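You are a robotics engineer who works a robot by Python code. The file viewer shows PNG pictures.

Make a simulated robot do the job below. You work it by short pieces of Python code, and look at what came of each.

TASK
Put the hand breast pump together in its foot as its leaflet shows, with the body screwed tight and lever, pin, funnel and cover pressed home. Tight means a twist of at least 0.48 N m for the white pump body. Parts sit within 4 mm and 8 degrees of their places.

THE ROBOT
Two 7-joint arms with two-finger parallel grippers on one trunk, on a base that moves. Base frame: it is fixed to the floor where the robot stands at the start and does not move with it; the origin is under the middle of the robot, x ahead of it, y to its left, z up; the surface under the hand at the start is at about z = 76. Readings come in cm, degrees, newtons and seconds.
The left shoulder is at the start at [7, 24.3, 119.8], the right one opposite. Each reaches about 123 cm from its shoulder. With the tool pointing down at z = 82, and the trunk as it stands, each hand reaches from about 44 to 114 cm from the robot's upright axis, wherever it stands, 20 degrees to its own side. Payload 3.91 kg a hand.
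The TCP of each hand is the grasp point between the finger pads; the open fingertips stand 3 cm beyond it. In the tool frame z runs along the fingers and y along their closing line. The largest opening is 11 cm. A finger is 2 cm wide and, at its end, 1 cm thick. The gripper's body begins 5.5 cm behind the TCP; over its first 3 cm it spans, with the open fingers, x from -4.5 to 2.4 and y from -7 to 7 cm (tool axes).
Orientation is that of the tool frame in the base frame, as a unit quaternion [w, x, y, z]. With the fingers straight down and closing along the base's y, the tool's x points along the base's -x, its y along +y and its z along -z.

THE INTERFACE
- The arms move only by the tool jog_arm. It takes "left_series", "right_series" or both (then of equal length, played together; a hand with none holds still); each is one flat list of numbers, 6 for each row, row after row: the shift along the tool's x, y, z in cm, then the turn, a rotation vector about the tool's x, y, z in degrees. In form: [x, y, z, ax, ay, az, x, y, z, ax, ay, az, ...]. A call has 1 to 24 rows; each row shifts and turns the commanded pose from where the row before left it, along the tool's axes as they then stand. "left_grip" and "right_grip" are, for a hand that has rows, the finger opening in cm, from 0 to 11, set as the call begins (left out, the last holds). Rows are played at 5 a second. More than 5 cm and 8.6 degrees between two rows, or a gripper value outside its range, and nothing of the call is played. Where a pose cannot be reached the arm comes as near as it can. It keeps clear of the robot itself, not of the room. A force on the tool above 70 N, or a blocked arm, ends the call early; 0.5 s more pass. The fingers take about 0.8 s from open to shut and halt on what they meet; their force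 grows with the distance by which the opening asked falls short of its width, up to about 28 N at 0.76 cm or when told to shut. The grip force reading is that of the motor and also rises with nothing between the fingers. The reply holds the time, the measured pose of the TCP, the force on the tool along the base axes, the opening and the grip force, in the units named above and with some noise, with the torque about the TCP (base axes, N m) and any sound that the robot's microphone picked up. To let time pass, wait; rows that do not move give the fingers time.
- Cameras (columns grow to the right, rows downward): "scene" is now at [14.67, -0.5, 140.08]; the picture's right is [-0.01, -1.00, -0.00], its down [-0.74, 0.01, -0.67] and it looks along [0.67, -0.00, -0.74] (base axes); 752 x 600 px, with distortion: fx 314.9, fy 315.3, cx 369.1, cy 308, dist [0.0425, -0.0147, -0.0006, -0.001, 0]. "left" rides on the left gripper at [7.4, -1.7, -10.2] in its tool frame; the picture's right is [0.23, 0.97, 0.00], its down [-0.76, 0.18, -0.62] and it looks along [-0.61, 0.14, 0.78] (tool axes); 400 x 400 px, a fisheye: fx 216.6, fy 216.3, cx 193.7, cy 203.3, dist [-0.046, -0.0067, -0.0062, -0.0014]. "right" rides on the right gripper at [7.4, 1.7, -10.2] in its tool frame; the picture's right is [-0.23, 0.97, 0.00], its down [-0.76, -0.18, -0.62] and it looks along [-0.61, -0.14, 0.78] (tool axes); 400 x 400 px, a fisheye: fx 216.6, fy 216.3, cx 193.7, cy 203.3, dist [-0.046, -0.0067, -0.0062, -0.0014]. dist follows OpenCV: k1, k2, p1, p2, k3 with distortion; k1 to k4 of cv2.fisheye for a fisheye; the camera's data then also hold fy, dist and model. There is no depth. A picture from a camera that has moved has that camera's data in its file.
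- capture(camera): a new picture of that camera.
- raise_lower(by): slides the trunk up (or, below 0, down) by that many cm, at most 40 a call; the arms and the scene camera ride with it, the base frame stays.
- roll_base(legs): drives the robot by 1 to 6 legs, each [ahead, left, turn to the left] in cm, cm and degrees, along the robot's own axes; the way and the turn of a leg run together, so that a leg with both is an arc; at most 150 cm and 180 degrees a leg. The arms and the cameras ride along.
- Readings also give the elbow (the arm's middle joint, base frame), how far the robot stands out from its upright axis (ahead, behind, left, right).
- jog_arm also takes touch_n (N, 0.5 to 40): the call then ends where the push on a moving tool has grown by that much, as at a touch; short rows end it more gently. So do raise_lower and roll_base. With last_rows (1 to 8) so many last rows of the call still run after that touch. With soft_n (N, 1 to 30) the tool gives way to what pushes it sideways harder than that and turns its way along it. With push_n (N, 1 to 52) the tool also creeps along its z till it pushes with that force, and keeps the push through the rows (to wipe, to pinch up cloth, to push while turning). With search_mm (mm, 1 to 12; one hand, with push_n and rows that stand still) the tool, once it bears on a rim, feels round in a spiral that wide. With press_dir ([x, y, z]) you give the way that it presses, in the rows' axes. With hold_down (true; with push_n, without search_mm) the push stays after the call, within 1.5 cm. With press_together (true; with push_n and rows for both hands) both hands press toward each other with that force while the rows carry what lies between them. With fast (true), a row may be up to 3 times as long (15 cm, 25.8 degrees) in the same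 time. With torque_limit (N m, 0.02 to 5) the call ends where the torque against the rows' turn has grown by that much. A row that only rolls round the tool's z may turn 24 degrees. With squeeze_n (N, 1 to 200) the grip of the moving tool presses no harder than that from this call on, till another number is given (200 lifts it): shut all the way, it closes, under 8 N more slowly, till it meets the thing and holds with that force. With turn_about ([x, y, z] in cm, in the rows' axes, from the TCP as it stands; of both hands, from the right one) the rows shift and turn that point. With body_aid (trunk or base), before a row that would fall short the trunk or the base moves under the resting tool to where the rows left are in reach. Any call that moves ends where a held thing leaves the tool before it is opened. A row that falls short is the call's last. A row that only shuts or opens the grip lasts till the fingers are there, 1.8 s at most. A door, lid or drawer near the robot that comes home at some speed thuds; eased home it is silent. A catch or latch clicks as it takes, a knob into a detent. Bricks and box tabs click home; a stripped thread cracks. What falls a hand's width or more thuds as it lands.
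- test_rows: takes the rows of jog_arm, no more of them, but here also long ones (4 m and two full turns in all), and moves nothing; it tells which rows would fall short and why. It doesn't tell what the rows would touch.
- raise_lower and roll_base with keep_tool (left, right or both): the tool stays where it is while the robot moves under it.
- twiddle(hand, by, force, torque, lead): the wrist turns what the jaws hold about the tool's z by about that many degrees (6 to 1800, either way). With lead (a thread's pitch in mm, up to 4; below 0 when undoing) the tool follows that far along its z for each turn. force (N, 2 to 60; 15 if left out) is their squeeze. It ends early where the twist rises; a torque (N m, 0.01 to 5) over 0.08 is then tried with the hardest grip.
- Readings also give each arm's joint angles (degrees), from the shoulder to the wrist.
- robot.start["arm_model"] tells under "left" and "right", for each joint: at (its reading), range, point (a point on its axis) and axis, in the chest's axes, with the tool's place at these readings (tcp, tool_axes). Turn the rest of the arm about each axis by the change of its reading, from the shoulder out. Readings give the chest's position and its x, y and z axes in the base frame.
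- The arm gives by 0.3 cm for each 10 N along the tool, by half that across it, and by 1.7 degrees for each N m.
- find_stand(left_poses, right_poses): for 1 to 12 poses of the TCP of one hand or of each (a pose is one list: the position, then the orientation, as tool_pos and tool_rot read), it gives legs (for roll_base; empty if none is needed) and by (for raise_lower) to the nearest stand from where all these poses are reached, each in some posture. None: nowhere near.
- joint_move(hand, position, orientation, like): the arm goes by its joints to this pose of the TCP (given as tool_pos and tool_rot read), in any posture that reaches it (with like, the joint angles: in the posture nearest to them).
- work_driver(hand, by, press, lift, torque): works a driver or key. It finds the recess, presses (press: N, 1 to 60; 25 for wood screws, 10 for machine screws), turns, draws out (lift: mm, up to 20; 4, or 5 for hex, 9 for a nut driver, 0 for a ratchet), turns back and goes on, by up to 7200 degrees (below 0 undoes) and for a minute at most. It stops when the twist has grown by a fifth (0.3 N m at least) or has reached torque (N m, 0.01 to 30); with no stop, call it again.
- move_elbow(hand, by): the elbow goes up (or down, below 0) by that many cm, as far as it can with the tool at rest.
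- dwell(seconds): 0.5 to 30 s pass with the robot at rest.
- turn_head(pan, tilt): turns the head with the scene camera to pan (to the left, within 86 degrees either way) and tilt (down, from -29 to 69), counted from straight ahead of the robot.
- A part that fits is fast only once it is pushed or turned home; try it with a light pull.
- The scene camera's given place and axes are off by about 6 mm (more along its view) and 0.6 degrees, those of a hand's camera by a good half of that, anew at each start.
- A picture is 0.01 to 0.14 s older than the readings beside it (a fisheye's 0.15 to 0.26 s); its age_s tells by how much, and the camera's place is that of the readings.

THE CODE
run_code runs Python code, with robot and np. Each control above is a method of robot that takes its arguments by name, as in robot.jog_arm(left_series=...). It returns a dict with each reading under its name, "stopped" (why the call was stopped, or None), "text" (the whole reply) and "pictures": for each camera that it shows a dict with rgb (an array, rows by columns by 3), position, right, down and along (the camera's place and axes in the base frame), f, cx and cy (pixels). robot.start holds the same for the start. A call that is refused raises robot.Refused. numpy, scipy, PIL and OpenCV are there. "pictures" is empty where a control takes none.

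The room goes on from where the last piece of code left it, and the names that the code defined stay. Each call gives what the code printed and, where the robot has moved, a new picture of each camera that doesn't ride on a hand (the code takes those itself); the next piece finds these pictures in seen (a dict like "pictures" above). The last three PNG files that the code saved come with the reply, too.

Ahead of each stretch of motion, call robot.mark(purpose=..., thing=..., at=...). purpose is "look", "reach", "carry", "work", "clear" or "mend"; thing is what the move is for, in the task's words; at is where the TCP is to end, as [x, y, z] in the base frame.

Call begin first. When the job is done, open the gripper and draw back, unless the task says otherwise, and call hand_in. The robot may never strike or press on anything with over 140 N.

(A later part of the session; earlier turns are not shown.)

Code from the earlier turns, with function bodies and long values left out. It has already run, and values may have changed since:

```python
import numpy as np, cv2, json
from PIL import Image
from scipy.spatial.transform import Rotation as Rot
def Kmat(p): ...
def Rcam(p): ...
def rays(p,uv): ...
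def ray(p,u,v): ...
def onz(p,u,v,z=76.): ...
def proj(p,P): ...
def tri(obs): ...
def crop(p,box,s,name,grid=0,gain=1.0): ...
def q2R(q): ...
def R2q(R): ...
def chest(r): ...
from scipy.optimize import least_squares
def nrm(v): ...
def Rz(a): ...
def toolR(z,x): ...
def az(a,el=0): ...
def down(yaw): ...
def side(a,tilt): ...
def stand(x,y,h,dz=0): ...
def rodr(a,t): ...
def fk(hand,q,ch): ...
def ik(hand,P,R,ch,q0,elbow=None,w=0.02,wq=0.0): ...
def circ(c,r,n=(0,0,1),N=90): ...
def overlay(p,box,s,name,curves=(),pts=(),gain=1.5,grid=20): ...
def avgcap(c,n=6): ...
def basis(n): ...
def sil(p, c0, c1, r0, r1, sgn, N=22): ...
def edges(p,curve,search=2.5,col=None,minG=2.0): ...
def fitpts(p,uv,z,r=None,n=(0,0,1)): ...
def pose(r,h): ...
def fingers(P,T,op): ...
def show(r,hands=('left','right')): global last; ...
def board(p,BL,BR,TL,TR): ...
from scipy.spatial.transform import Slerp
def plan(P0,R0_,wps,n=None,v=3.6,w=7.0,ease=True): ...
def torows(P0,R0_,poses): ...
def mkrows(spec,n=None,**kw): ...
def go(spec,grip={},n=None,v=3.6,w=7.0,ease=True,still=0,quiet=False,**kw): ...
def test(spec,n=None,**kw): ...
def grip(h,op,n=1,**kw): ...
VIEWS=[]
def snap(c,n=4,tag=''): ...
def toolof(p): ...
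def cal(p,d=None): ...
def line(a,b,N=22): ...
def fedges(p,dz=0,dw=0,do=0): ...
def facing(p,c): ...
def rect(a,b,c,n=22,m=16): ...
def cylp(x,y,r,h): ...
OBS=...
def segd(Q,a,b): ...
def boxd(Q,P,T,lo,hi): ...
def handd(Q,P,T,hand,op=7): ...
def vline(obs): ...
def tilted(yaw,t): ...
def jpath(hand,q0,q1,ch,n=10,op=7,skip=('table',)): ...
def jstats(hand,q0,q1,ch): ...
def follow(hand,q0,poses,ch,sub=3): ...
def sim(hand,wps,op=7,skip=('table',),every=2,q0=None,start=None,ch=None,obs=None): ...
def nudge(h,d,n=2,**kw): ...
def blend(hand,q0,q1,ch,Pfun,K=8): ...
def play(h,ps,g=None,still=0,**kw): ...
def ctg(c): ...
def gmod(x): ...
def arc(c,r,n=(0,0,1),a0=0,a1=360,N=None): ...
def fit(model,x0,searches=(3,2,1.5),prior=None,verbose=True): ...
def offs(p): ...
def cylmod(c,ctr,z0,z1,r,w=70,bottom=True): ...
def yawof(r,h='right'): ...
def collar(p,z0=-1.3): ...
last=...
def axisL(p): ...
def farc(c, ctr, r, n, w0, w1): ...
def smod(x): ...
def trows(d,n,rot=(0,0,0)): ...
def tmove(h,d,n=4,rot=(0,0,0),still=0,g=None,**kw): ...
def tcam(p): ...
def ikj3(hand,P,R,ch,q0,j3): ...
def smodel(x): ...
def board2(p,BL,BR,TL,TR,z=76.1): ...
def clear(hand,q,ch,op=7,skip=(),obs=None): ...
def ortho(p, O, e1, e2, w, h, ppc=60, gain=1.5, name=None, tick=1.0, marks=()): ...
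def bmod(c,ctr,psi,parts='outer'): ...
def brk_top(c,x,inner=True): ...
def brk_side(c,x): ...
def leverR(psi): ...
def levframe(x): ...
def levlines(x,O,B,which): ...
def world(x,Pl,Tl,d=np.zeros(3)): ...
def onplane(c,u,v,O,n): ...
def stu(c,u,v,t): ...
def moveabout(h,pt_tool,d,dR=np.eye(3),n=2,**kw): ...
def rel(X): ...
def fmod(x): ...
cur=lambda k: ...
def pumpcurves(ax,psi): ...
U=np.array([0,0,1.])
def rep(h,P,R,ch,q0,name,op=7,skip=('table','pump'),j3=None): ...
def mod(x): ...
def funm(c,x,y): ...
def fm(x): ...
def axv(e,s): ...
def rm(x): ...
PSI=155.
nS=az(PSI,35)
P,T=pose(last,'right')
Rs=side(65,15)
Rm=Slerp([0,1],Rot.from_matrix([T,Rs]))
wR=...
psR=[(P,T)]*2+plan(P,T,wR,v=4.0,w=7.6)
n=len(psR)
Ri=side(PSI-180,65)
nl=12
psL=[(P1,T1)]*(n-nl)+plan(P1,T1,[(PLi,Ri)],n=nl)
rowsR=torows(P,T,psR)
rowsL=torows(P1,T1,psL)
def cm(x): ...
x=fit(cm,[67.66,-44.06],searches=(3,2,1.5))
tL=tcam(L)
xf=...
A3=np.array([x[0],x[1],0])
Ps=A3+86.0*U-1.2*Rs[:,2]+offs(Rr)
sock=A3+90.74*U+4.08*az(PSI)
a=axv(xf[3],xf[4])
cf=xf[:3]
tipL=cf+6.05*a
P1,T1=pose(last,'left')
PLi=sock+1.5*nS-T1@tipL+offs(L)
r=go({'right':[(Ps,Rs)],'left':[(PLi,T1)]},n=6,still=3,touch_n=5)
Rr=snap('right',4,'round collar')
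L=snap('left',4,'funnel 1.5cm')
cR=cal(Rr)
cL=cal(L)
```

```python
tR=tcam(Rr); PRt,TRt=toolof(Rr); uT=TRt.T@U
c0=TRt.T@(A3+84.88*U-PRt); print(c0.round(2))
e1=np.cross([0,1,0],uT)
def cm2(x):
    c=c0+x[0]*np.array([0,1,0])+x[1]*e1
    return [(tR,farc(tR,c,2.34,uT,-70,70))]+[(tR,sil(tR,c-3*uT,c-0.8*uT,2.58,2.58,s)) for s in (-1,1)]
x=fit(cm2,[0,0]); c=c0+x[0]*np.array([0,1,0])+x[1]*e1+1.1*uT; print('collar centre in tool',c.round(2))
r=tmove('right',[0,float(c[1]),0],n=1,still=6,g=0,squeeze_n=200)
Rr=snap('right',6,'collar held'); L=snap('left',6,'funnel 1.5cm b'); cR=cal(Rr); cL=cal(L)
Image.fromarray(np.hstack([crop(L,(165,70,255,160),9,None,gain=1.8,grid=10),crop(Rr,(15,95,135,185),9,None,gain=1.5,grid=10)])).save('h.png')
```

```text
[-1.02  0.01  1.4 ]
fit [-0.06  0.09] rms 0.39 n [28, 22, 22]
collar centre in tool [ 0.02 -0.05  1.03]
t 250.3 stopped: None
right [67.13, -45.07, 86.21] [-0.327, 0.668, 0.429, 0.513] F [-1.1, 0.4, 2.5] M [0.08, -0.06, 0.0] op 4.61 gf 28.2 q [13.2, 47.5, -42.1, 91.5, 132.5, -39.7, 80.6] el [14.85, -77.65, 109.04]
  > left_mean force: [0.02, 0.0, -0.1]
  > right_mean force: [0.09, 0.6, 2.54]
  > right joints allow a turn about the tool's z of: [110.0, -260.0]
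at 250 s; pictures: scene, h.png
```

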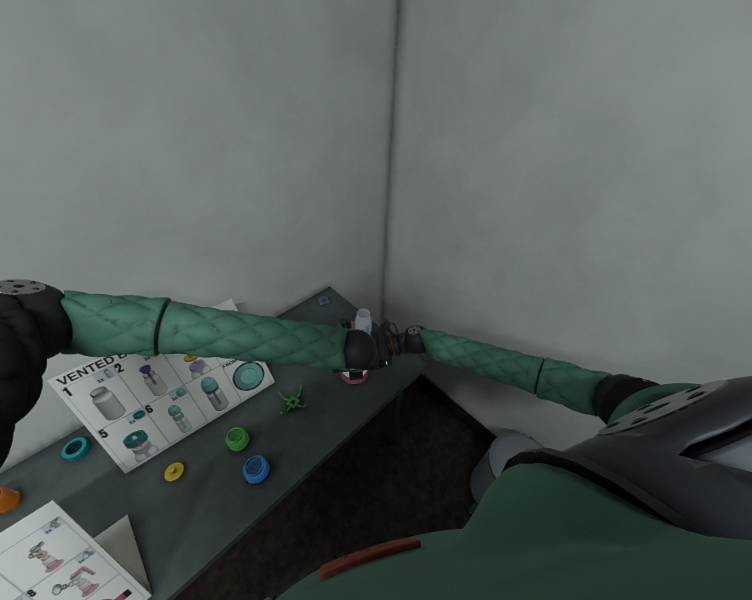

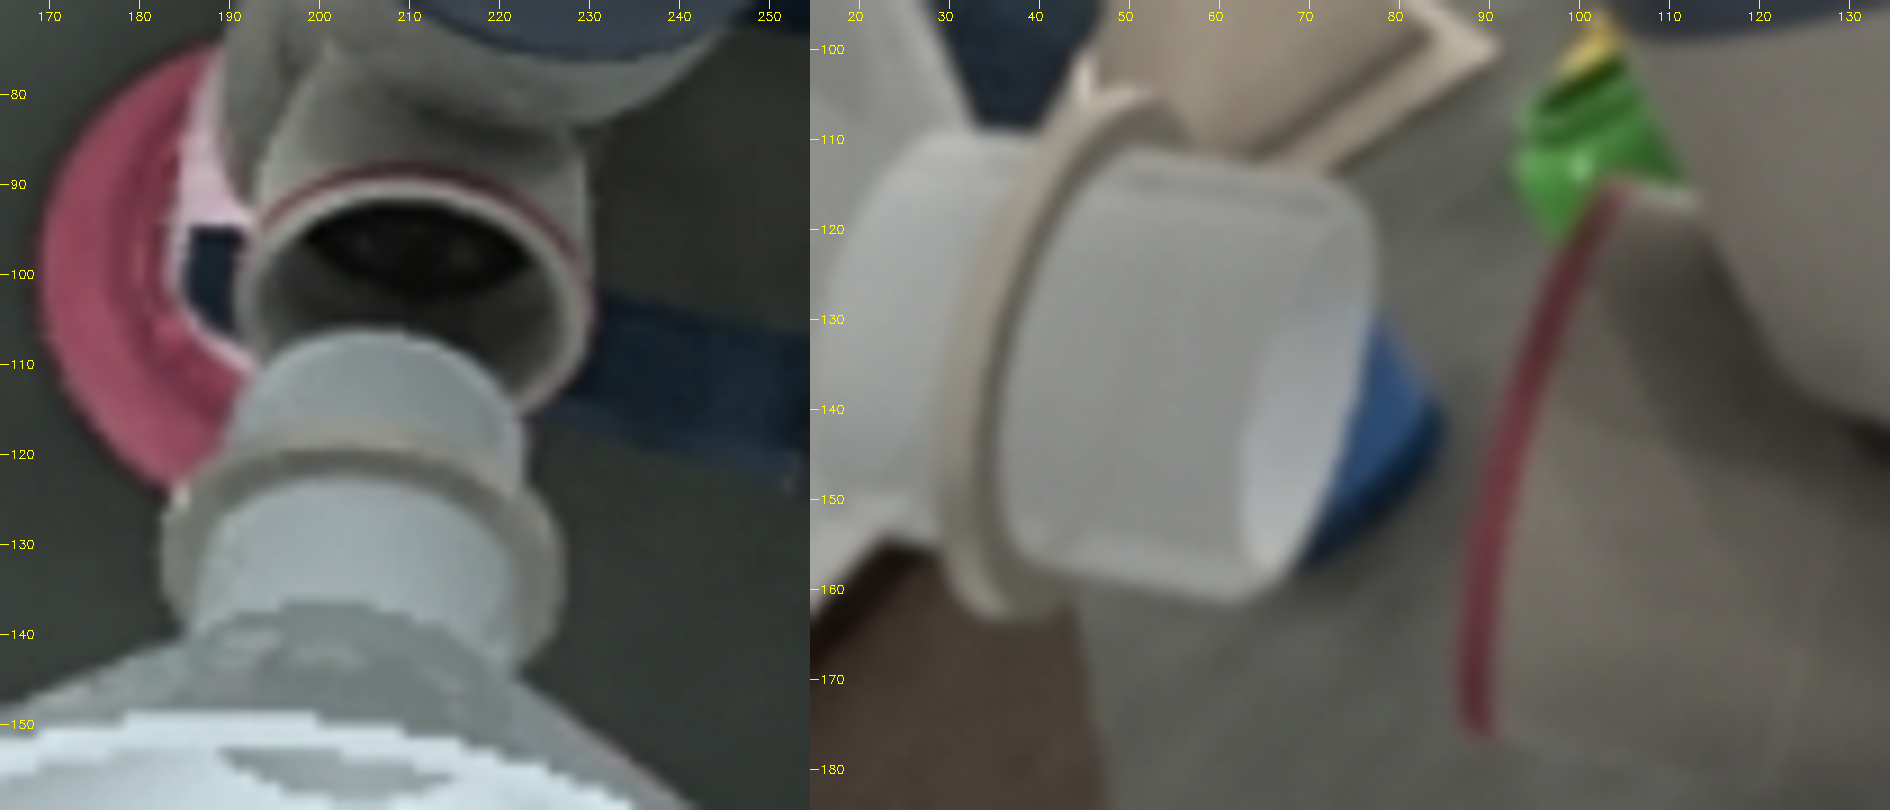

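```python
def joint(Ls,Rs_,gap,verbose=True,S0=None):
    cL=cal(Ls); cR0=cal(Rs_); PLt,TLt=toolof(Ls)
    S0=A3+90.74*U+4.08*az(PSI) if S0 is None else S0; eL=az(PSI+90); nU=np.cross(nS,eL); nU*=np.sign(nU[2])
    def parts(x):
        S=S0+x[0]*nS+x[1]*eL+x[2]*nU; n=nrm(nS+np.radians(x[3])*eL+np.radians(x[4])*nU)
        Tp=S+x[5]*nS+x[6]*eL+x[7]*nU; f=nrm(nS+np.radians(x[8])*eL+np.radians(x[9])*nU)
        cR=dict(cR0); cR['position']=cR0['position']+x[10]*nS+x[11]*eL+x[12]*nU
        return S,n,Tp,f,cR
    def model(x):
        S,n,Tp,f,cR=parts(x); rs=x[13]; ro=x[14]; rb=x[15]
        m=[(cL,farc(cL,S,rb,n,-75,75)),(cL,sil(cL,S-0.15*n,S-0.9*n,ro,ro,1)),(cL,sil(cL,S-0.15*n,S-0.9*n,ro,ro,-1)),
           (cR,farc(cR,S,ro,n,-70,70)),(cR,sil(cR,S-0.4*n,S-1.5*n,ro,ro,SG)),
           (cL,farc(cL,Tp+0.1*f,rs,f,-55,55)),(cL,farc(cL,Tp+1.85*f,1.65,f,75,100)),(cL,farc(cL,Tp+1.85*f,1.65,f,-100,-75)),(cL,farc(cL,Tp+x[16]*f,3.57,f,75,285)),
           (cR,sil(cR,Tp+0.35*f,Tp+1.2*f,rs,rs,1)),(cR,sil(cR,Tp+0.35*f,Tp+1.2*f,rs,rs,-1)),(cR,farc(cR,Tp,rs-0.1,f,120,240)),(cR,farc(cR,Tp+1.85*f,1.65,f,-60,60))]
        return m
    x0=np.r_[0,0,0,0,0,gap,0,0,0,0,0,0,0,1.25,1.62,1.33,6.05]
    pr=lambda x:np.r_[x[3]*0.7,x[4]*1.5,x[8]*1,x[9]*1,x[10:13]*5,(x[13]-1.25)*30,(x[14]-1.62)*30,(x[15]-1.33)*20,(x[16]-6.05)*10]
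    x=fit(model,x0,searches=(2.5,2,1.5,1.5),prior=pr,verbose=verbose)
    m=model(x)
    a_=overlay(cL,(165,70,255,160),9,None,[k[1] for k in m if k[0] is cL],gain=1.8,grid=10)
    cR=parts(x)[4]; b_=overlay(cR,(15,95,135,185),9,None,[k[1] for k in m if k[0] is not cL],gain=1.5,grid=10)
    Image.fromarray(np.hstack([a_,b_])).save('h.png')
    return x,parts(x),eL,nU
cR=cal(Rr); print([proj(cR,sil(cR,sock-0.4*nS,sock-1.5*nS,1.6,1.6,s))[0].round(0) for s in (-1,1)])
SG=[s for s in (-1,1) if proj(cR,sil(cR,sock-0.4*nS,sock-1.5*nS,1.6,1.6,s))[0][1]>150][0]
x,pt,eL,nU=joint(L,Rr,1.4)
print('gap,lat,up',x[5:8].round(2),'socket tilt',x[3:5].round(1),'funnel tilt',x[8:10].round(1))
```

```text
[array([110., 116.]), array([ 96., 175.])]
fit [ 0.08  0.07  0.19 -1.86  0.55  1.41 -0.15 -0.17  0.07  0.2   0.18 -0.08 -0.02  1.29  1.65  1.39  6.  ] rms 0.39 n [30, 22, 22, 26, 15, 22, 22, 22, 42, 22, 22, 12, 24]
gap,lat,up [ 1.41 -0.15 -0.17] socket tilt [-1.9  0.5] funnel tilt [0.1 0.2]
at 250 s; pictures: h.png
```

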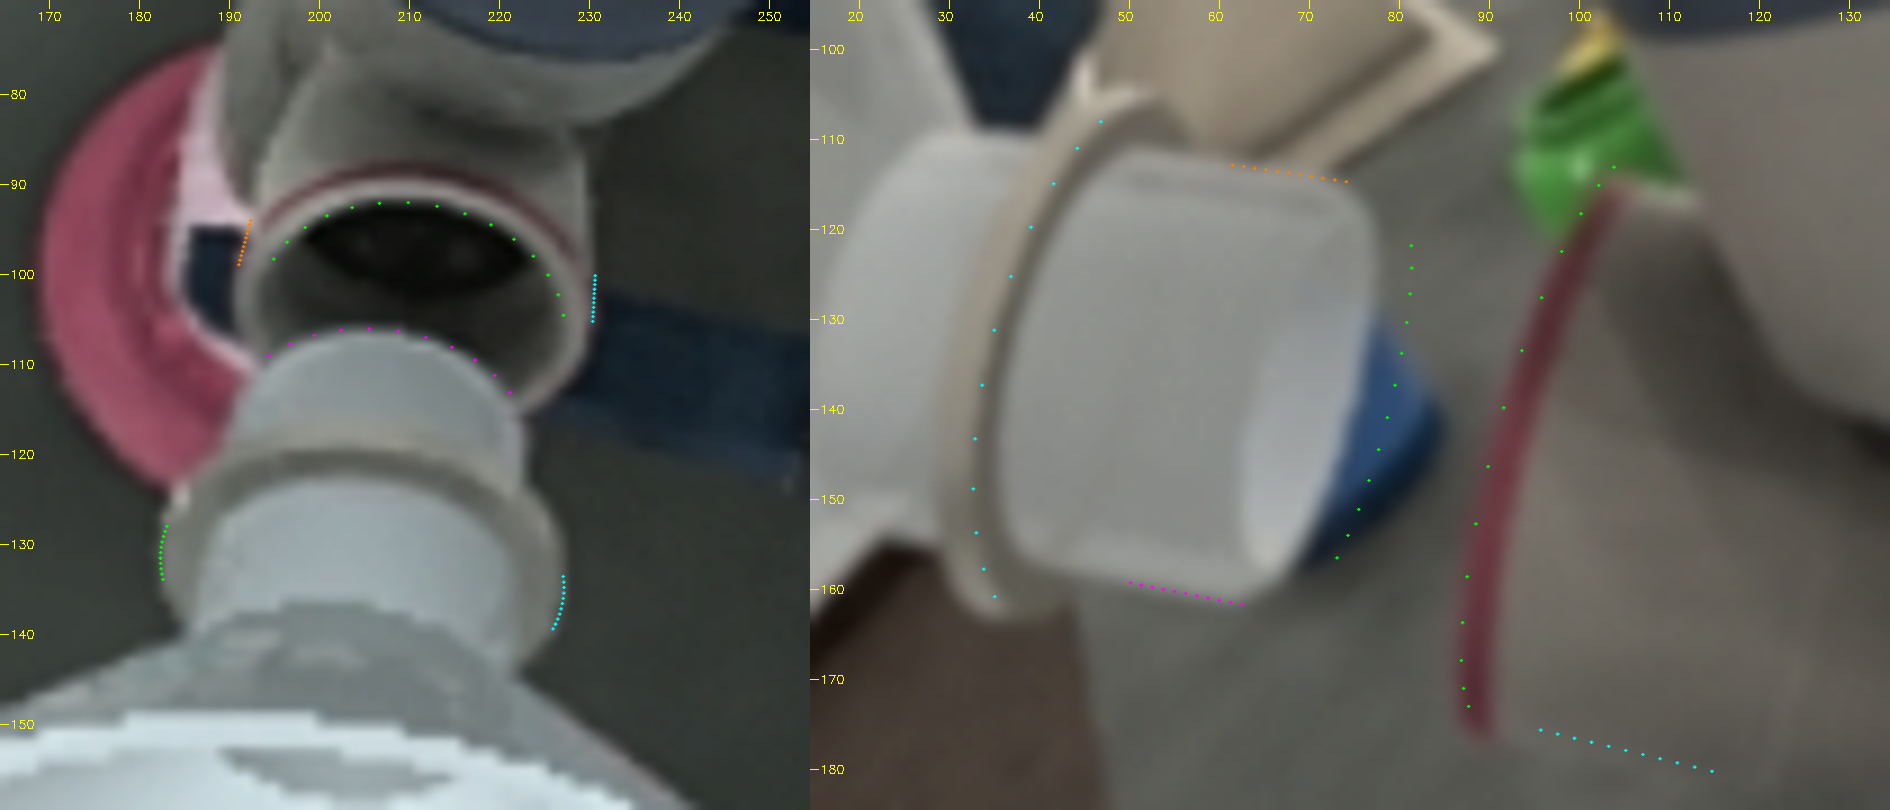

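```python
def prof(p,u,v,du,dv,w=2):
    # brightness/colour profile across an outline
    from scipy.ndimage import map_coordinates
    t=np.arange(-4,4.01,0.5); out=[]
    for k in range(-w,w+1):
        out.append([map_coordinates(p['rgb'][...,c].astype(float),[v+t*dv+k*du*0.7,u+t*du-k*dv*0.7],order=1) for c in range(3)])
    return t,np.mean(out,0)
def sub(p,u,v,du,dv,w=1):
    t,I=prof(p,u,v,du,dv,w); g=np.linalg.norm(np.gradient(I,axis=1),axis=0); m=(np.abs(t)<=2.0); g=g*m; i=np.argmax(g); k=slice(max(i-2,0),i+3); s=(g[k]**2*t[k]).sum()/(g[k]**2).sum()
    return (round(u+s*du,2),round(v+s*dv,2))
def axis2(pts,O,n,e1,e2,r0):
    # pts: (cam,u,v); centre of a cylinder along n in the plane (e1,e2) through O
    def f(x):
        c=O+x[0]*e1+x[1]*e2; out=[]
        for p,u,v in pts:
            d=ray(p,u,v); m=nrm(np.cross(d,n)); out.append(abs((p['position']-c)@m)-x[2])
        return out
    s=least_squares(f,[0,0,r0]); return s.x,np.round(s.fun,3)
cR=cal(Rr); cL=cal(L)
sR=[sub(Rr,107,114.8,-0.15,1),sub(Rr,89.5,176.8,-0.2,1)]; sL=[sub(L,190.7,102,1,0),sub(L,230.2,103,1,0)]
fRr=[sub(Rr,62,112.4,-0.17,1),sub(Rr,56,160.3,-0.2,1)]; fL=[sub(L,182.4,131,1,0),sub(L,227.3,134,1,0)]; fL2=[sub(L,190.2,115,1,0.2),sub(L,222.6,119,1,0)]
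print(sR,sL,fRr,fL,fL2)
xs,rs_=axis2([(cR,*k) for k in sR]+[(cL,*k) for k in sL],sock,nS,eL,nU,1.62); print('socket',xs.round(2),rs_)
xf_,rf_=axis2([(cR,*k) for k in fRr]+[(cL,*k) for k in fL2],sock,nS,eL,nU,1.26); print('spigot',xf_.round(2),rf_)
PLt,TLt=toolof(L); tp=PLt+TLt@tipL-sock; print('tip by left fit',round(tp@nS,2),round(tp@eL,2),round(tp@nU,2))
S_=sock+xs[0]*eL+xs[1]*nU; F_=sock+xf_[0]*eL+xf_[1]*nU
a_=overlay(cL,(165,70,255,160),9,None,[arc(S_,xs[2],nS),arc(F_+1.6*nS,xf_[2],nS),arc(F_+3.3*nS,1.65,nS)],gain=1.8,grid=10)
b_=overlay(cR,(15,95,135,185),9,None,[arc(S_,xs[2],nS),arc(F_+1.6*nS,xf_[2],nS),arc(F_+3.3*nS,1.65,nS)],gain=1.5,grid=10)
Image.fromarray(np.hstack([a_,b_])).save('h.png')
```

```text
[(np.float64(107.08), np.float64(114.28)), (np.float64(89.57), np.float64(176.45))] [(np.float64(190.45), np.float64(102.0)), (np.float64(230.32), np.float64(103.0))] [(np.float64(61.98), np.float64(112.54)), (np.float64(55.99), np.float64(160.37))] [(np.float64(182.35), np.float64(131.0)), (np.float64(227.21), np.float64(134.0))] [(np.float64(190.5), np.float64(115.06)), (np.float64(222.8), np.float64(119.0))]
socket [0.11 0.03 1.67] [ 0.008  0.007 -0.007 -0.008]
spigot [-0.07 -0.01  1.29] [ 0.018  0.016 -0.016 -0.018]
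tip by left fit 1.46 -0.09 0.09
at 250 s; pictures: h.png
```

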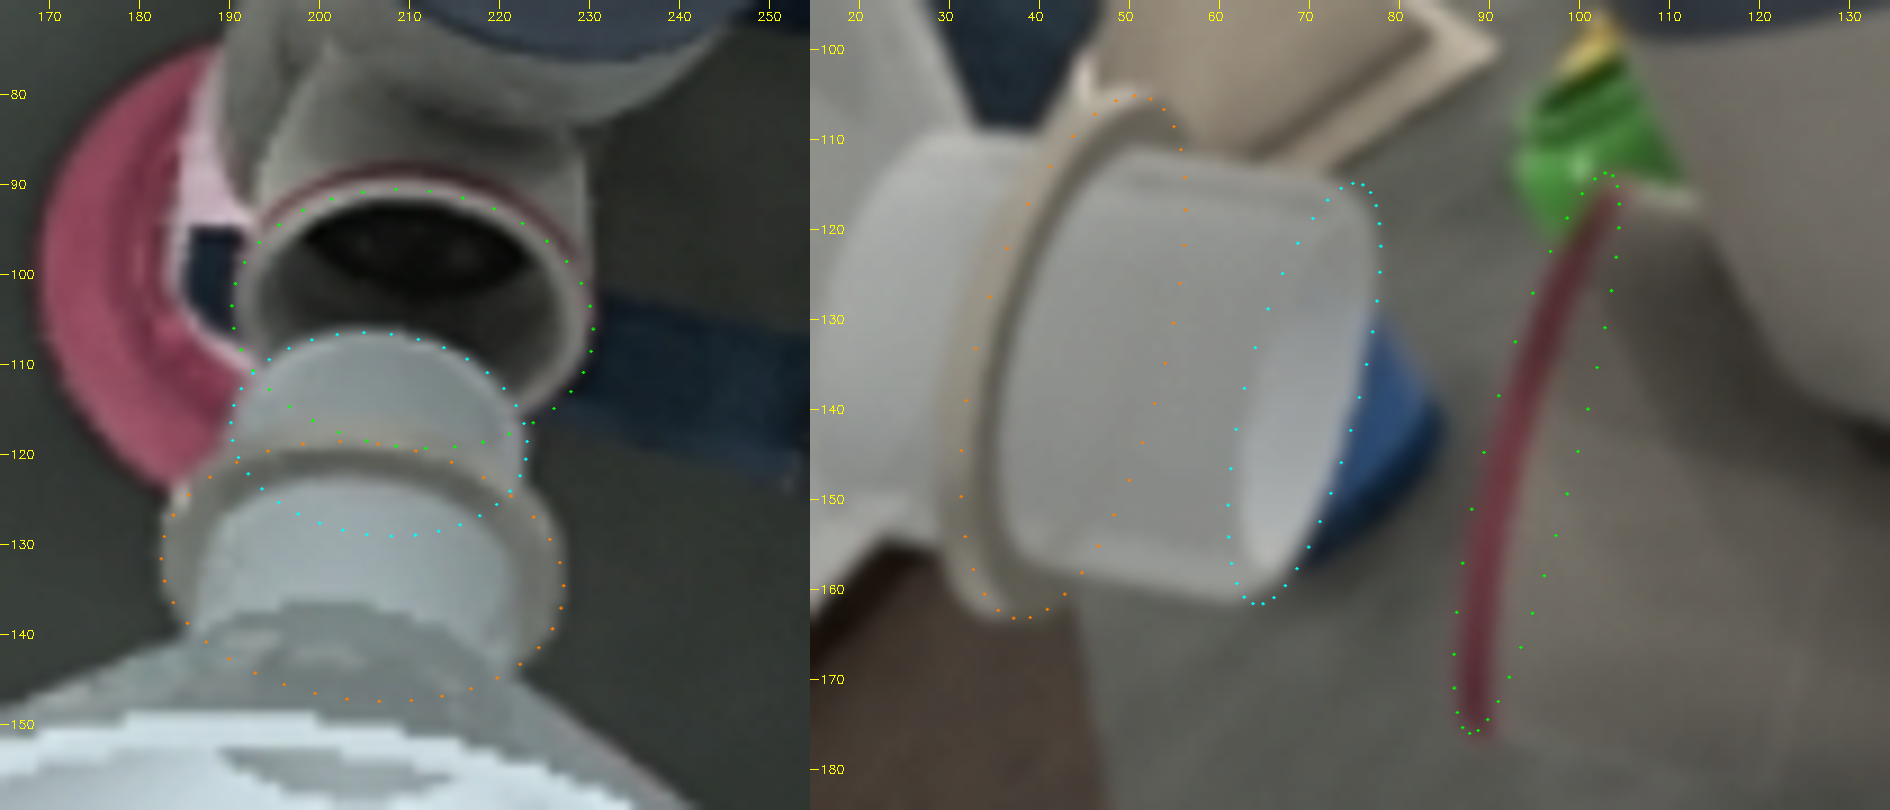

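```python
P,T=pose(last,'left'); dd=0.18*eL+0.04*nU-1.35*nS
robot.mark(purpose='carry',thing='funnel',at=[float(k) for k in P+dd-1.9*nS])
r=nudge('left',dd,n=3,still=4,touch_n=4)
Rr=snap('right',6,'spigot at mouth'); L=snap('left',6,'spigot at mouth'); cR=cal(Rr); cL=cal(L)
Image.fromarray(np.hstack([crop(L,(165,70,255,160),9,None,gain=1.8,grid=10),crop(Rr,(15,95,135,185),9,None,gain=1.5,grid=10)])).save('h.png')
```

```text
t 251.9 stopped: None
left [58.65, -39.98, 95.53] [0.044, 0.953, -0.211, 0.211] F [-0.5, 0.4, 0.6] M [-0.02, 0.05, 0.03] op 7.06 gf 28.1 q [77.4, 7.3, -115.1, 106.7, 42.0, -70.2, -83.3] el [64.56, 7.7, 132.53]
  > left_mean force: [0.45, -0.13, 0.1]
  > right_mean force: [0.1, 0.31, 2.67]
  > left joints allow a turn about the tool's z of: [120.0, -270.0]
at 252 s; pictures: scene, h.png
```

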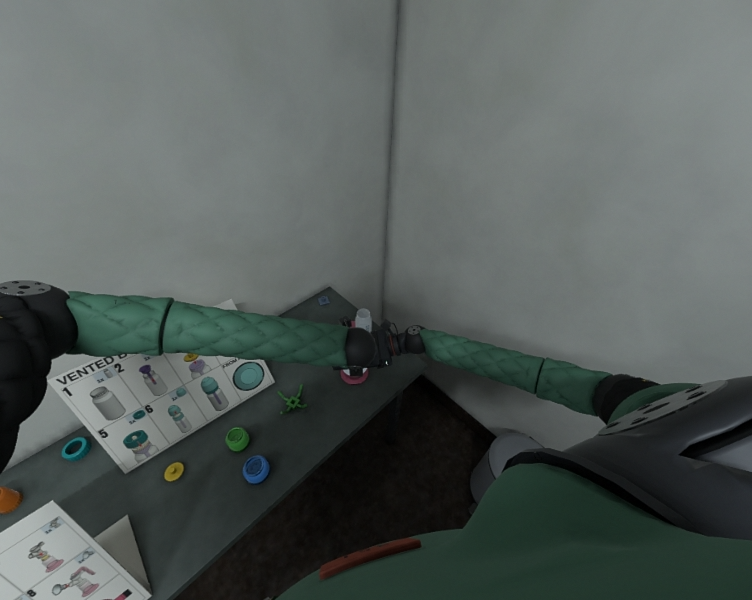

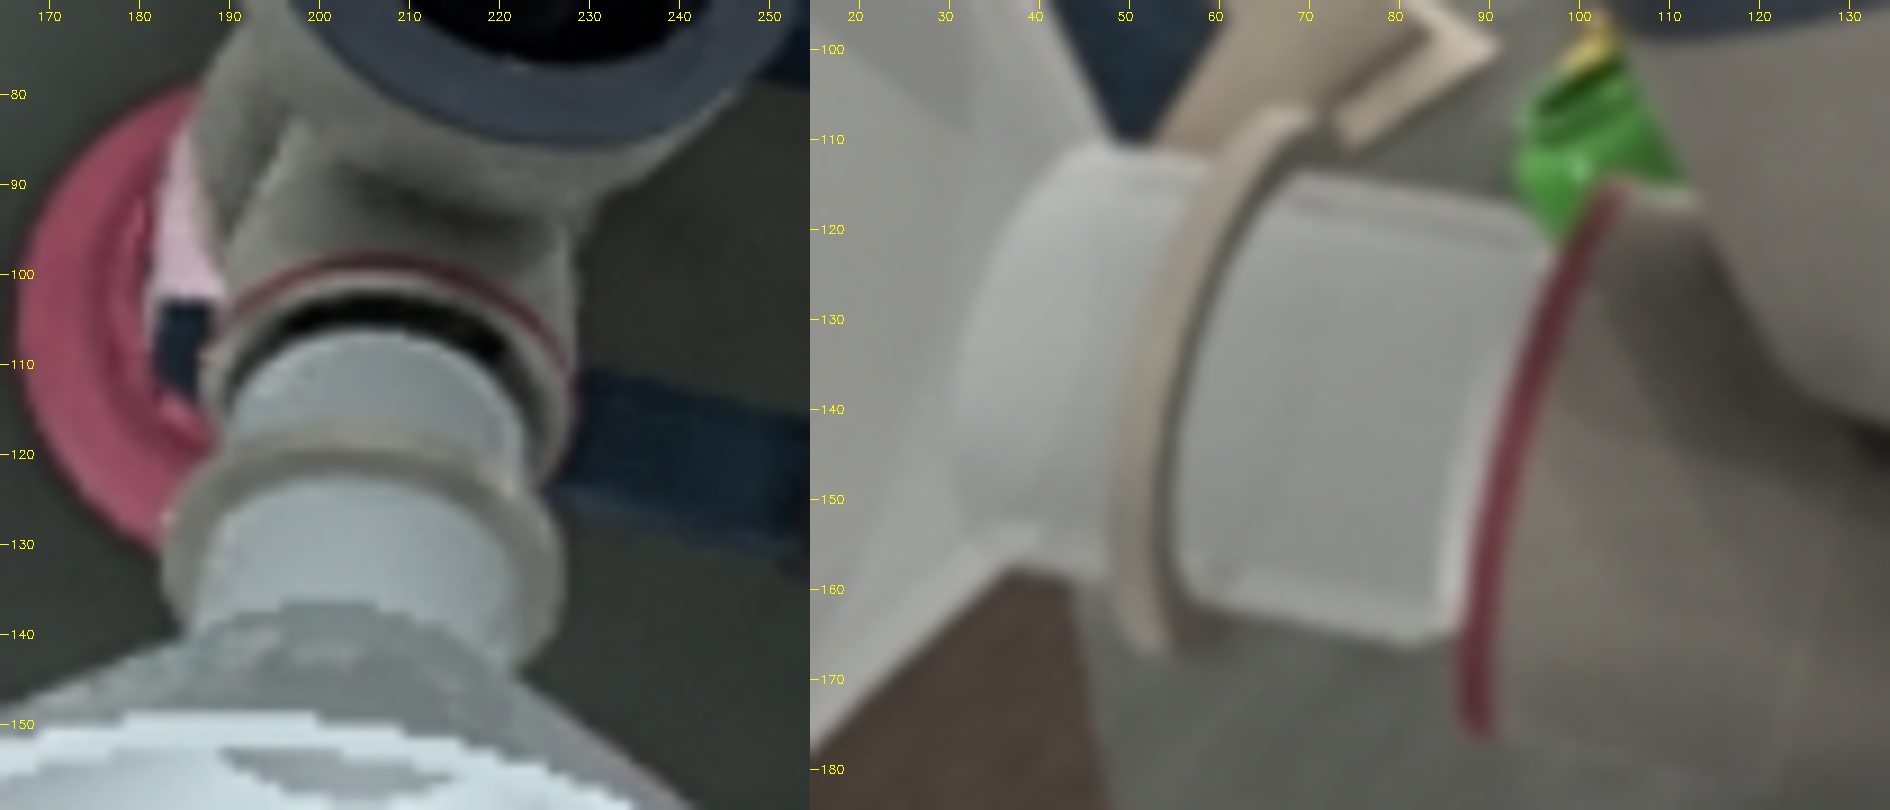

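```python
sR=[sub(Rr,107,114.8,-0.15,1),sub(Rr,89.5,176.8,-0.2,1)]; sL=[sub(L,186.6,111,1,0),sub(L,228.6,113,1,0)]
fRr=[sub(Rr,84,115.7,-0.17,1),sub(Rr,76,165.6,-0.2,1)]; fL2=[sub(L,190.2,115,1,0.2),sub(L,222.6,119,1,0)]
print(np.round([sR,sL,fRr,fL2],1).tolist())
xs,rs_=axis2([(cR,*k) for k in sR]+[(cL,*k) for k in sL],sock,nS,eL,nU,1.62); print('socket',xs.round(2),rs_)
xf_,rf_=axis2([(cR,*k) for k in fRr]+[(cL,*k) for k in fL2],sock,nS,eL,nU,1.26); print('spigot',xf_.round(2),rf_)
print('move',(xs-xf_)[:2].round(3))
```

```text
[[[107.1, 114.4], [89.6, 176.5]], [[186.7, 111.0], [227.9, 113.0]], [[84.0, 115.7], [76.0, 165.4]], [[190.7, 115.1], [222.6, 119.0]]]
socket [ 0.07 -0.    1.67] [ 0.016  0.014 -0.013 -0.016]
spigot [0.05 0.07 1.29] [ 0.034  0.031 -0.03  -0.035]
move [ 0.021 -0.074]
at 252 s; pictures: none, as the robot has not moved
```

```python
P,T=pose(last,'left')
robot.mark(purpose='work',thing='funnel',at=[float(k) for k in P-2.0*nS])
rows=[float(k) for k in T.T@(0.02*eL-0.07*nU-0.1*nS)]+[0,0,0]+([float(k) for k in T.T@(-0.17*nS)]+[0,0,0])*14
r=robot.jog_arm(left_series=rows,touch_n=7); show(r)
print('went',((pose(r,'left')[0]-P)@-nS).round(2))
Rr=snap('right',4,'funnel in'); L=snap('left',4,'funnel in'); cR=cal(Rr); cL=cal(L)
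Image.fromarray(np.hstack([crop(L,(135,70,265,210),6,None,gain=1.8,grid=10),crop(Rr,(0,70,170,210),6,None,gain=1.5,grid=10)])).save('h.png')
```

```text
t 255.2 stopped: stopped in row 14 (left hand): the force on the tool changed by as much as was asked; the commanded pose now lies on the row's line, as far along as the tool got
left [60.1, -40.83, 94.32] [0.043, 0.954, -0.211, 0.21] F [-1.3, -0.6, 1.9] M [0.06, 0.02, 0.0] op 7.06 gf 28.4 q [76.8, 6.7, -115.2, 104.0, 42.2, -68.7, -84.7] el [64.4, 7.09, 131.7]
right [67.15, -45.11, 86.21] [-0.326, 0.668, 0.428, 0.514] F [0.3, 1.2, 0.7] M [-0.03, -0.02, -0.13] op 4.61 gf 28.0 q [13.2, 47.5, -42.1, 91.5, 132.5, -39.7, 80.6] el [14.85, -77.65, 109.04]
  > left joints allow a turn about the tool's z of: [120.0, -260.0]
  > heard: snap
  > stopped in row 14 (left hand): the force on the tool changed by as much as was asked; the commanded pose now lies on the row's line, as far along as the tool got
went 2.06
at 255 s; pictures: scene, h.png
```

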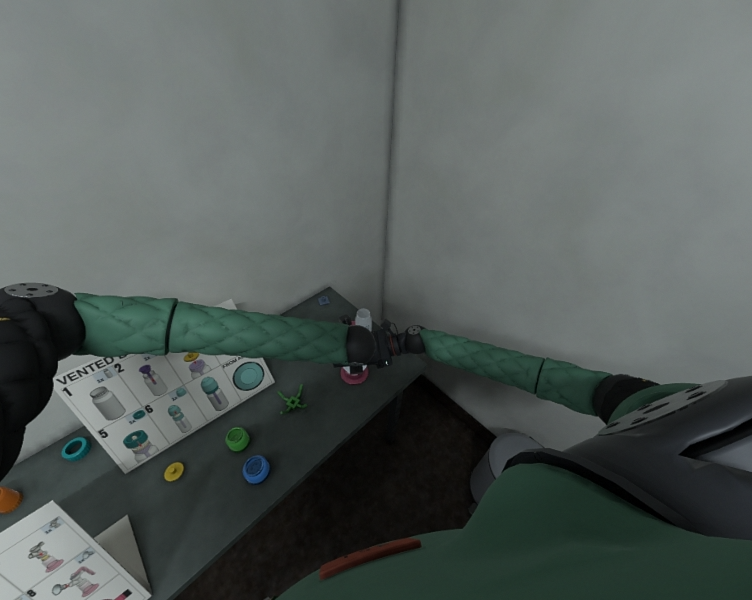

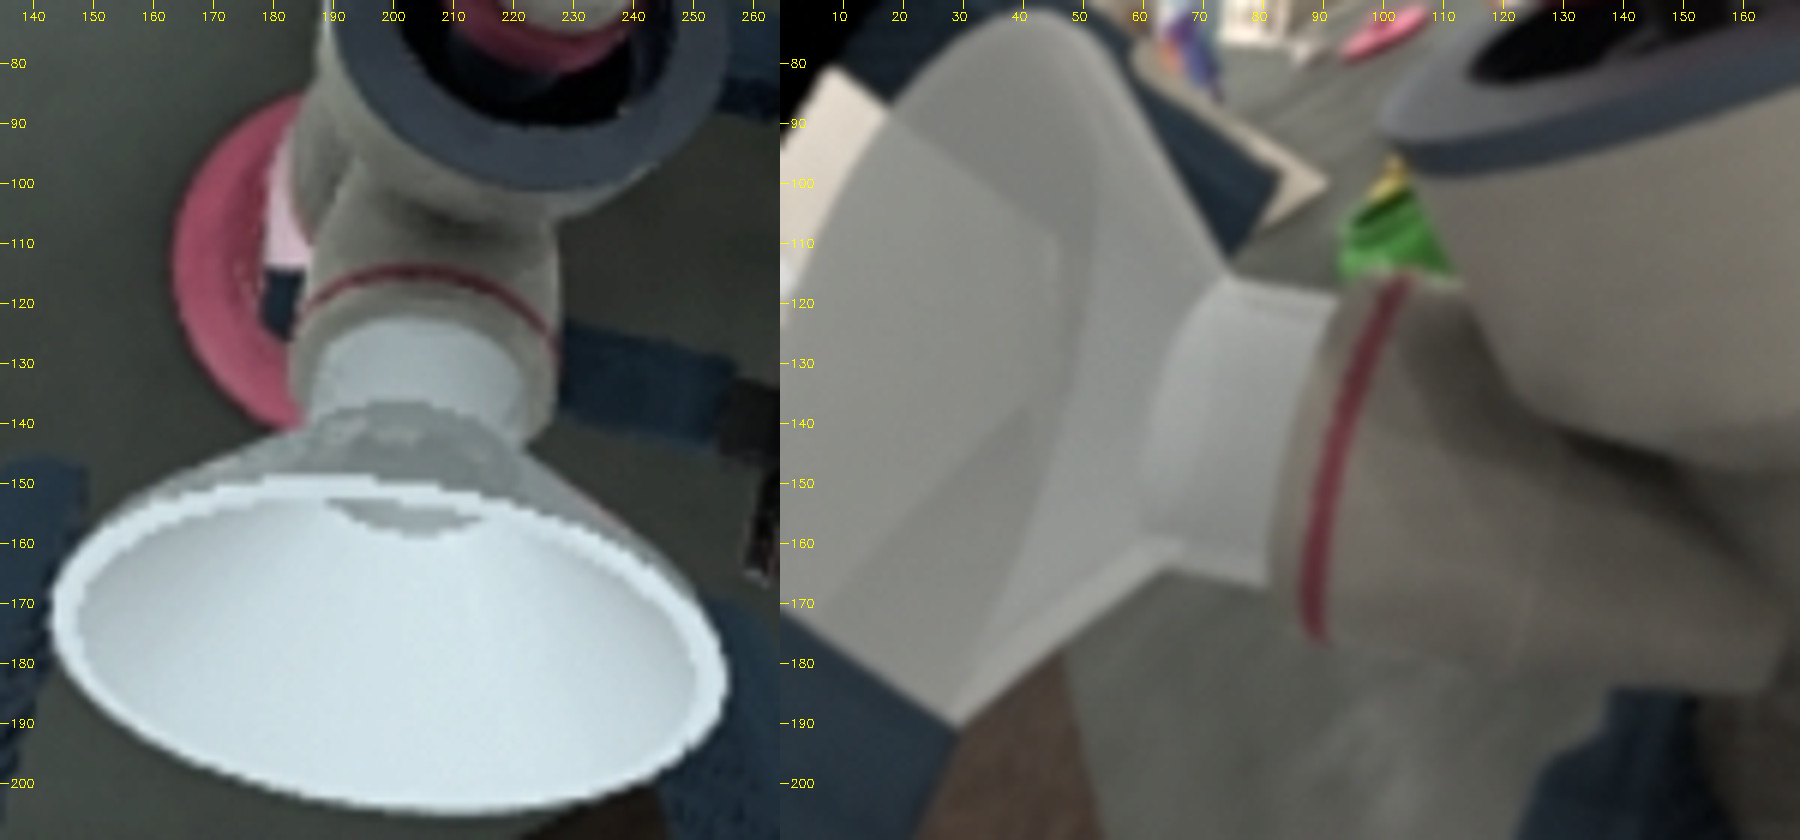

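```python
Lf=L; Rf_=Rr
PLt,TLt=toolof(L); rimW=PLt+TLt@cf; print('rim',rimW.round(2),(TLt@a).round(3))
ims=[]
for i in (54,55,56,1):
    c=cal(VIEWS[i]); u,v=proj(c,[67.2,57.7,77])[0]; print(i,u,v,c['position'].round(1),VIEWS[i]['tool'][0],VIEWS[i]['tool'][1][:,0].round(2))
    u=int(np.clip(u,50,350)); v=int(np.clip(v,50,350))
    ims.append(crop(c,(u-50,v-50,u+50,v+50),6,None,grid=10,gain=1.3))
Image.fromarray(np.vstack([np.hstack(ims[:2]),np.hstack(ims[2:])])).save('h.png')
Image.fromarray(np.hstack([crop(VIEWS[i],(0,0,400,400),2,None,grid=50,gain=1.3) for i in (54,55)])).save('t.png')
S=snap('scene',2); 
```

```text
rim [ 60.86 -41.06  93.32] [ 0.742 -0.345 -0.575]
54 207.60132834827883 -0.289250339917686 [ 66.5  46.  110.9] [ 67.61  38.56 100.7 ] [ 0.11  0.99 -0.  ]
55 242.04150579259908 -36.21293972324807 [64.6 44.3 94.1] [65.73 36.73 84.01] [ 0.11  0.99 -0.  ]
56 253.84707442756775 -35.309184504072476 [64.4 44.3 89.3] [65.64 36.81 79.3 ] [ 0.11  0.99 -0.  ]
1 385.58040125098563 122.08748232065192 [ 75.8   2.9 119.9] [ 82.73   5.02 109.71] [-1.  0. -0.]
at 255 s; pictures: h.png, t.png
```

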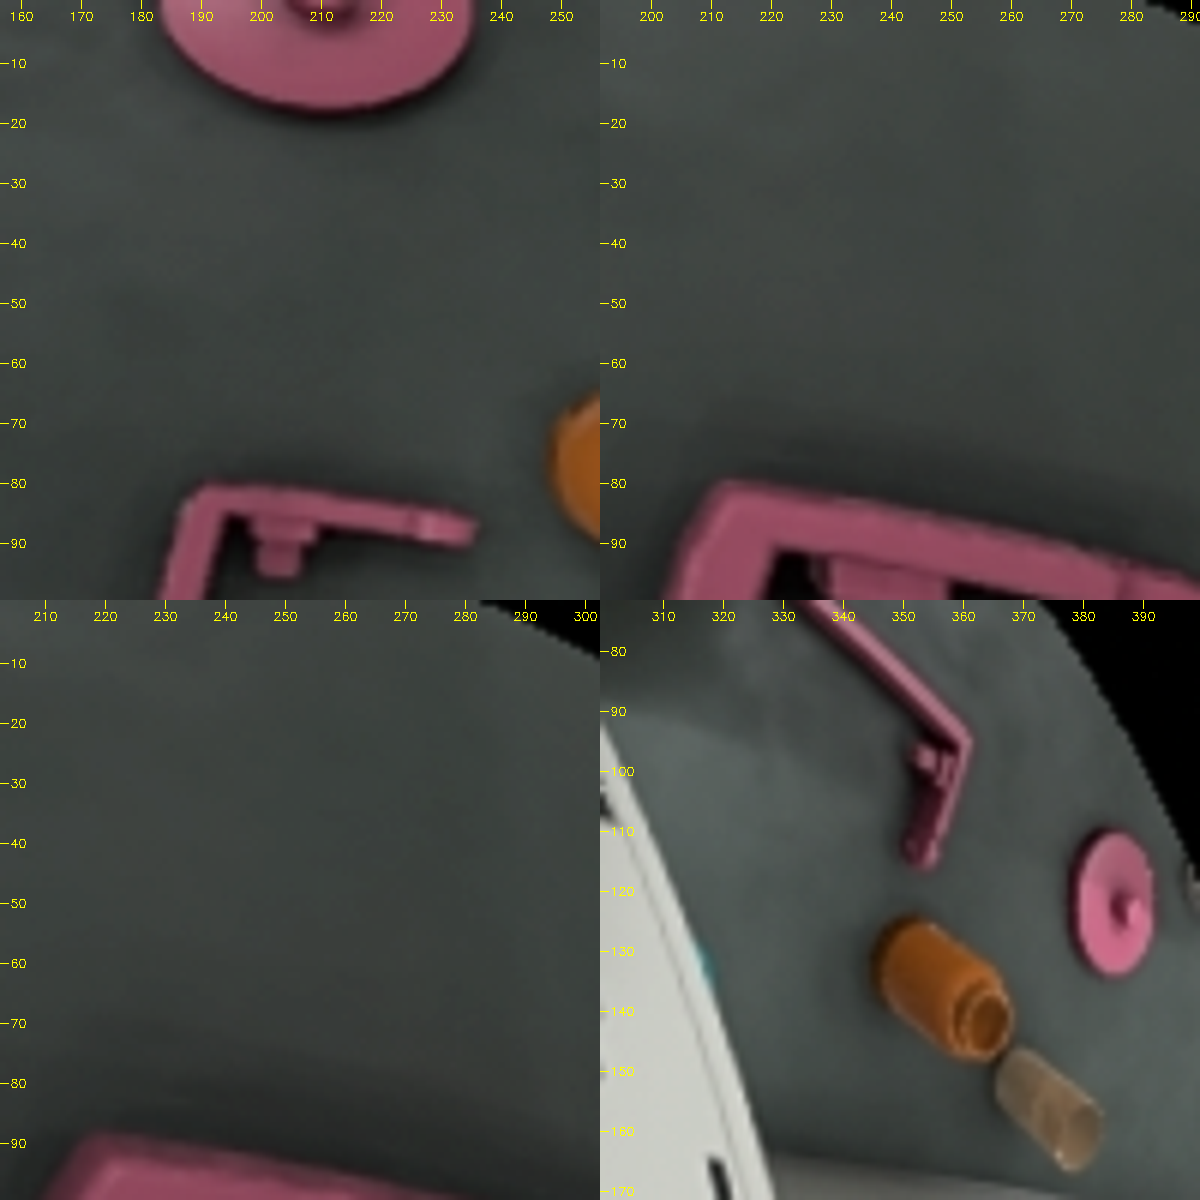

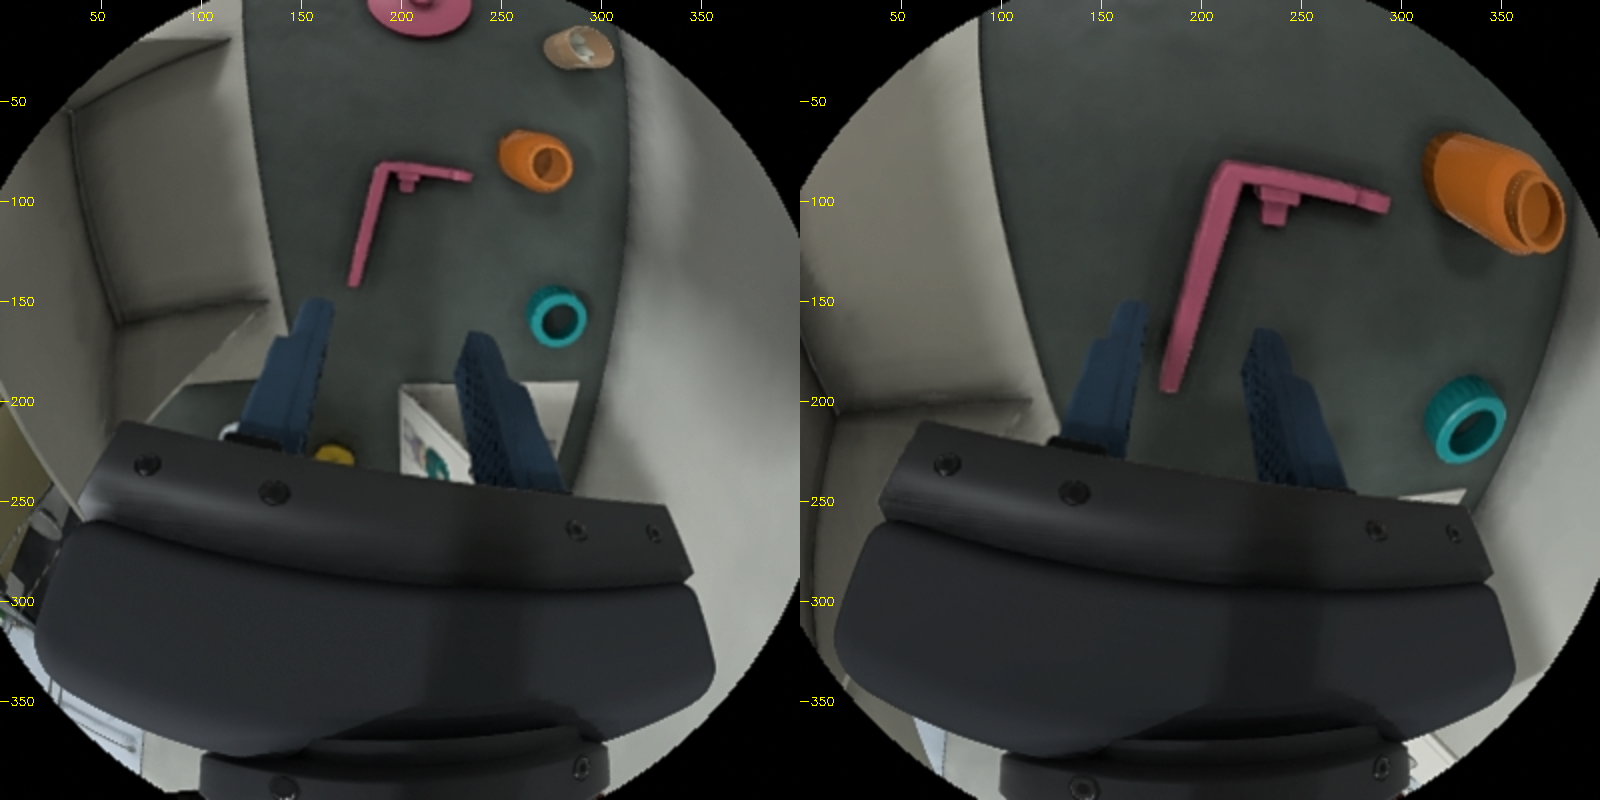

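```python
ims=[]
sel=[(i,v) for i,v in enumerate(VIEWS) if v['tag'] in ('collar held','handover','before collar') and v['cam']=='right']+[(1,VIEWS[1])]
obs=[]
for i,v in sel:
    c=cal(v); u,w=proj(c,[67.2,57.7,77])[0]; print(i,v['tag'],round(u,1),round(w,1),c['position'].round(0))
    u=int(np.clip(u,20,380)); w=int(np.clip(w,20,380))
    ims.append(crop(c,(u-20,w-20,u+20,w+20),14,None,grid=10,gain=1.3))
Image.fromarray(np.vstack([np.hstack(ims[:2]),np.hstack(ims[2:4])])).save('h.png')
ch=chest(last); qL=np.array(last['left_joint angles'])
for xa in (0,25,50,84):
    R=toolR([0,0,-1],az(xa))
    for j3 in (-110,-125,-140):
        rep('left',[67.2,57.7,80.5],R,ch,np.array([90,60,-125,100,40,-60,-60-xa*0.5]),'cover x%d j3 %d'%(xa,j3),op=4,j3=j3)
```

```text
93 handover 204.7 223.9 [ 69. -34. 115.]
97 before collar 106.6 75.8 [ 63. -59.  98.]
101 collar held 100.1 74.5 [ 66. -53.  96.]
1 start 385.6 122.1 [ 76.   3. 120.]
cover x0 j3 -110 [67.2 57.7 80.5] q [  62.   74. -111.   77.   92.  -42. -170.] err 0 0 el [ 33.  59. 136.] [(5.6, 'tan', 'hand'), (6.2, 'pumpleaf', 'fore')]
cover x0 j3 -125 [67.2 57.7 80.5] q [  63.   74. -112.   77.   93.  -42. -170.] err 0 0 el [ 33.  59. 136.] [(5.6, 'tan', 'hand'), (6.2, 'pumpleaf', 'fore')]
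cover x0 j3 -140 [67.2 57.7 80.5] q [  63.   74. -112.   77.   93.  -42. -170.] err 0 0 el [ 33.  59. 136.] [(5.6, 'tan', 'hand'), (6.2, 'pumpleaf', 'fore')]
cover x25 j3 -110 [67.2 57.7 80.5] q [  67.   73. -117.   76.   97.  -41. -148.] err 0 0 el [ 34.  58. 137.] [(5.2, 'tan', 'hand'), (6.6, 'pumpleaf', 'fore')]
cover x25 j3 -125 [67.2 57.7 80.5] q [  67.   73. -117.   76.   97.  -41. -148.] err 0 0 el [ 34.  58. 137.] [(5.2, 'tan', 'hand'), (6.6, 'pumpleaf', 'fore')]
cover x25 j3 -140 [67.2 57.7 80.5] q [  82.   70. -139.   76.  106.  -35. -150.] err 0 0 el [ 38.  57. 140.] [(5.2, 'tan', 'hand'), (7.2, 'orange', 'hand')]
cover x50 j3 -110 [67.2 57.7 80.5] q [  67.   73. -117.   76.   97.  -41. -123.] err 0 0 el [ 34.  58. 137.] [(3.2, 'tan', 'hand'), (6.6, 'pumpleaf', 'fore')]
cover x50 j3 -125 [67.2 57.7 80.5] q [  67.   73. -117.   76.   97.  -41. -123.] err 0 0 el [ 34.  58. 137.] [(3.2, 'tan', 'hand'), (6.6, 'pumpleaf', 'fore')]
cover x50 j3 -140 [67.2 57.7 80.5] q [  82.   70. -139.   76.  106.  -35. -125.] err 0 0 el [ 38.  57. 140.] [(3.2, 'tan', 'hand'), (7.2, 'orange', 'hand')]
cover x84 j3 -110 [67.2 57.7 80.5] q [  67.   73. -117.   76.   97.  -41.  -89.] err 0 0 el [ 34.  58. 137.] [(3.3, 'tan', 'hand'), (6.6, 'pumpleaf', 'fore')]
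cover x84 j3 -125 [67.2 57.7 80.5] q [  67.   73. -117.   76.   97.  -41.  -89.] err 0 0 el [ 34.  58. 137.] [(3.3, 'tan', 'hand'), (6.6, 'pumpleaf', 'fore')]
cover x84 j3 -140 [67.2 57.7 80.5] q [  82.   70. -139.   76.  106.  -35.  -91.] err 0 0 el [ 38.  57. 140.] [(3.3, 'tan', 'hand'), (6.8, 'orange', 'hand')]
at 255 s; pictures: h.png
```

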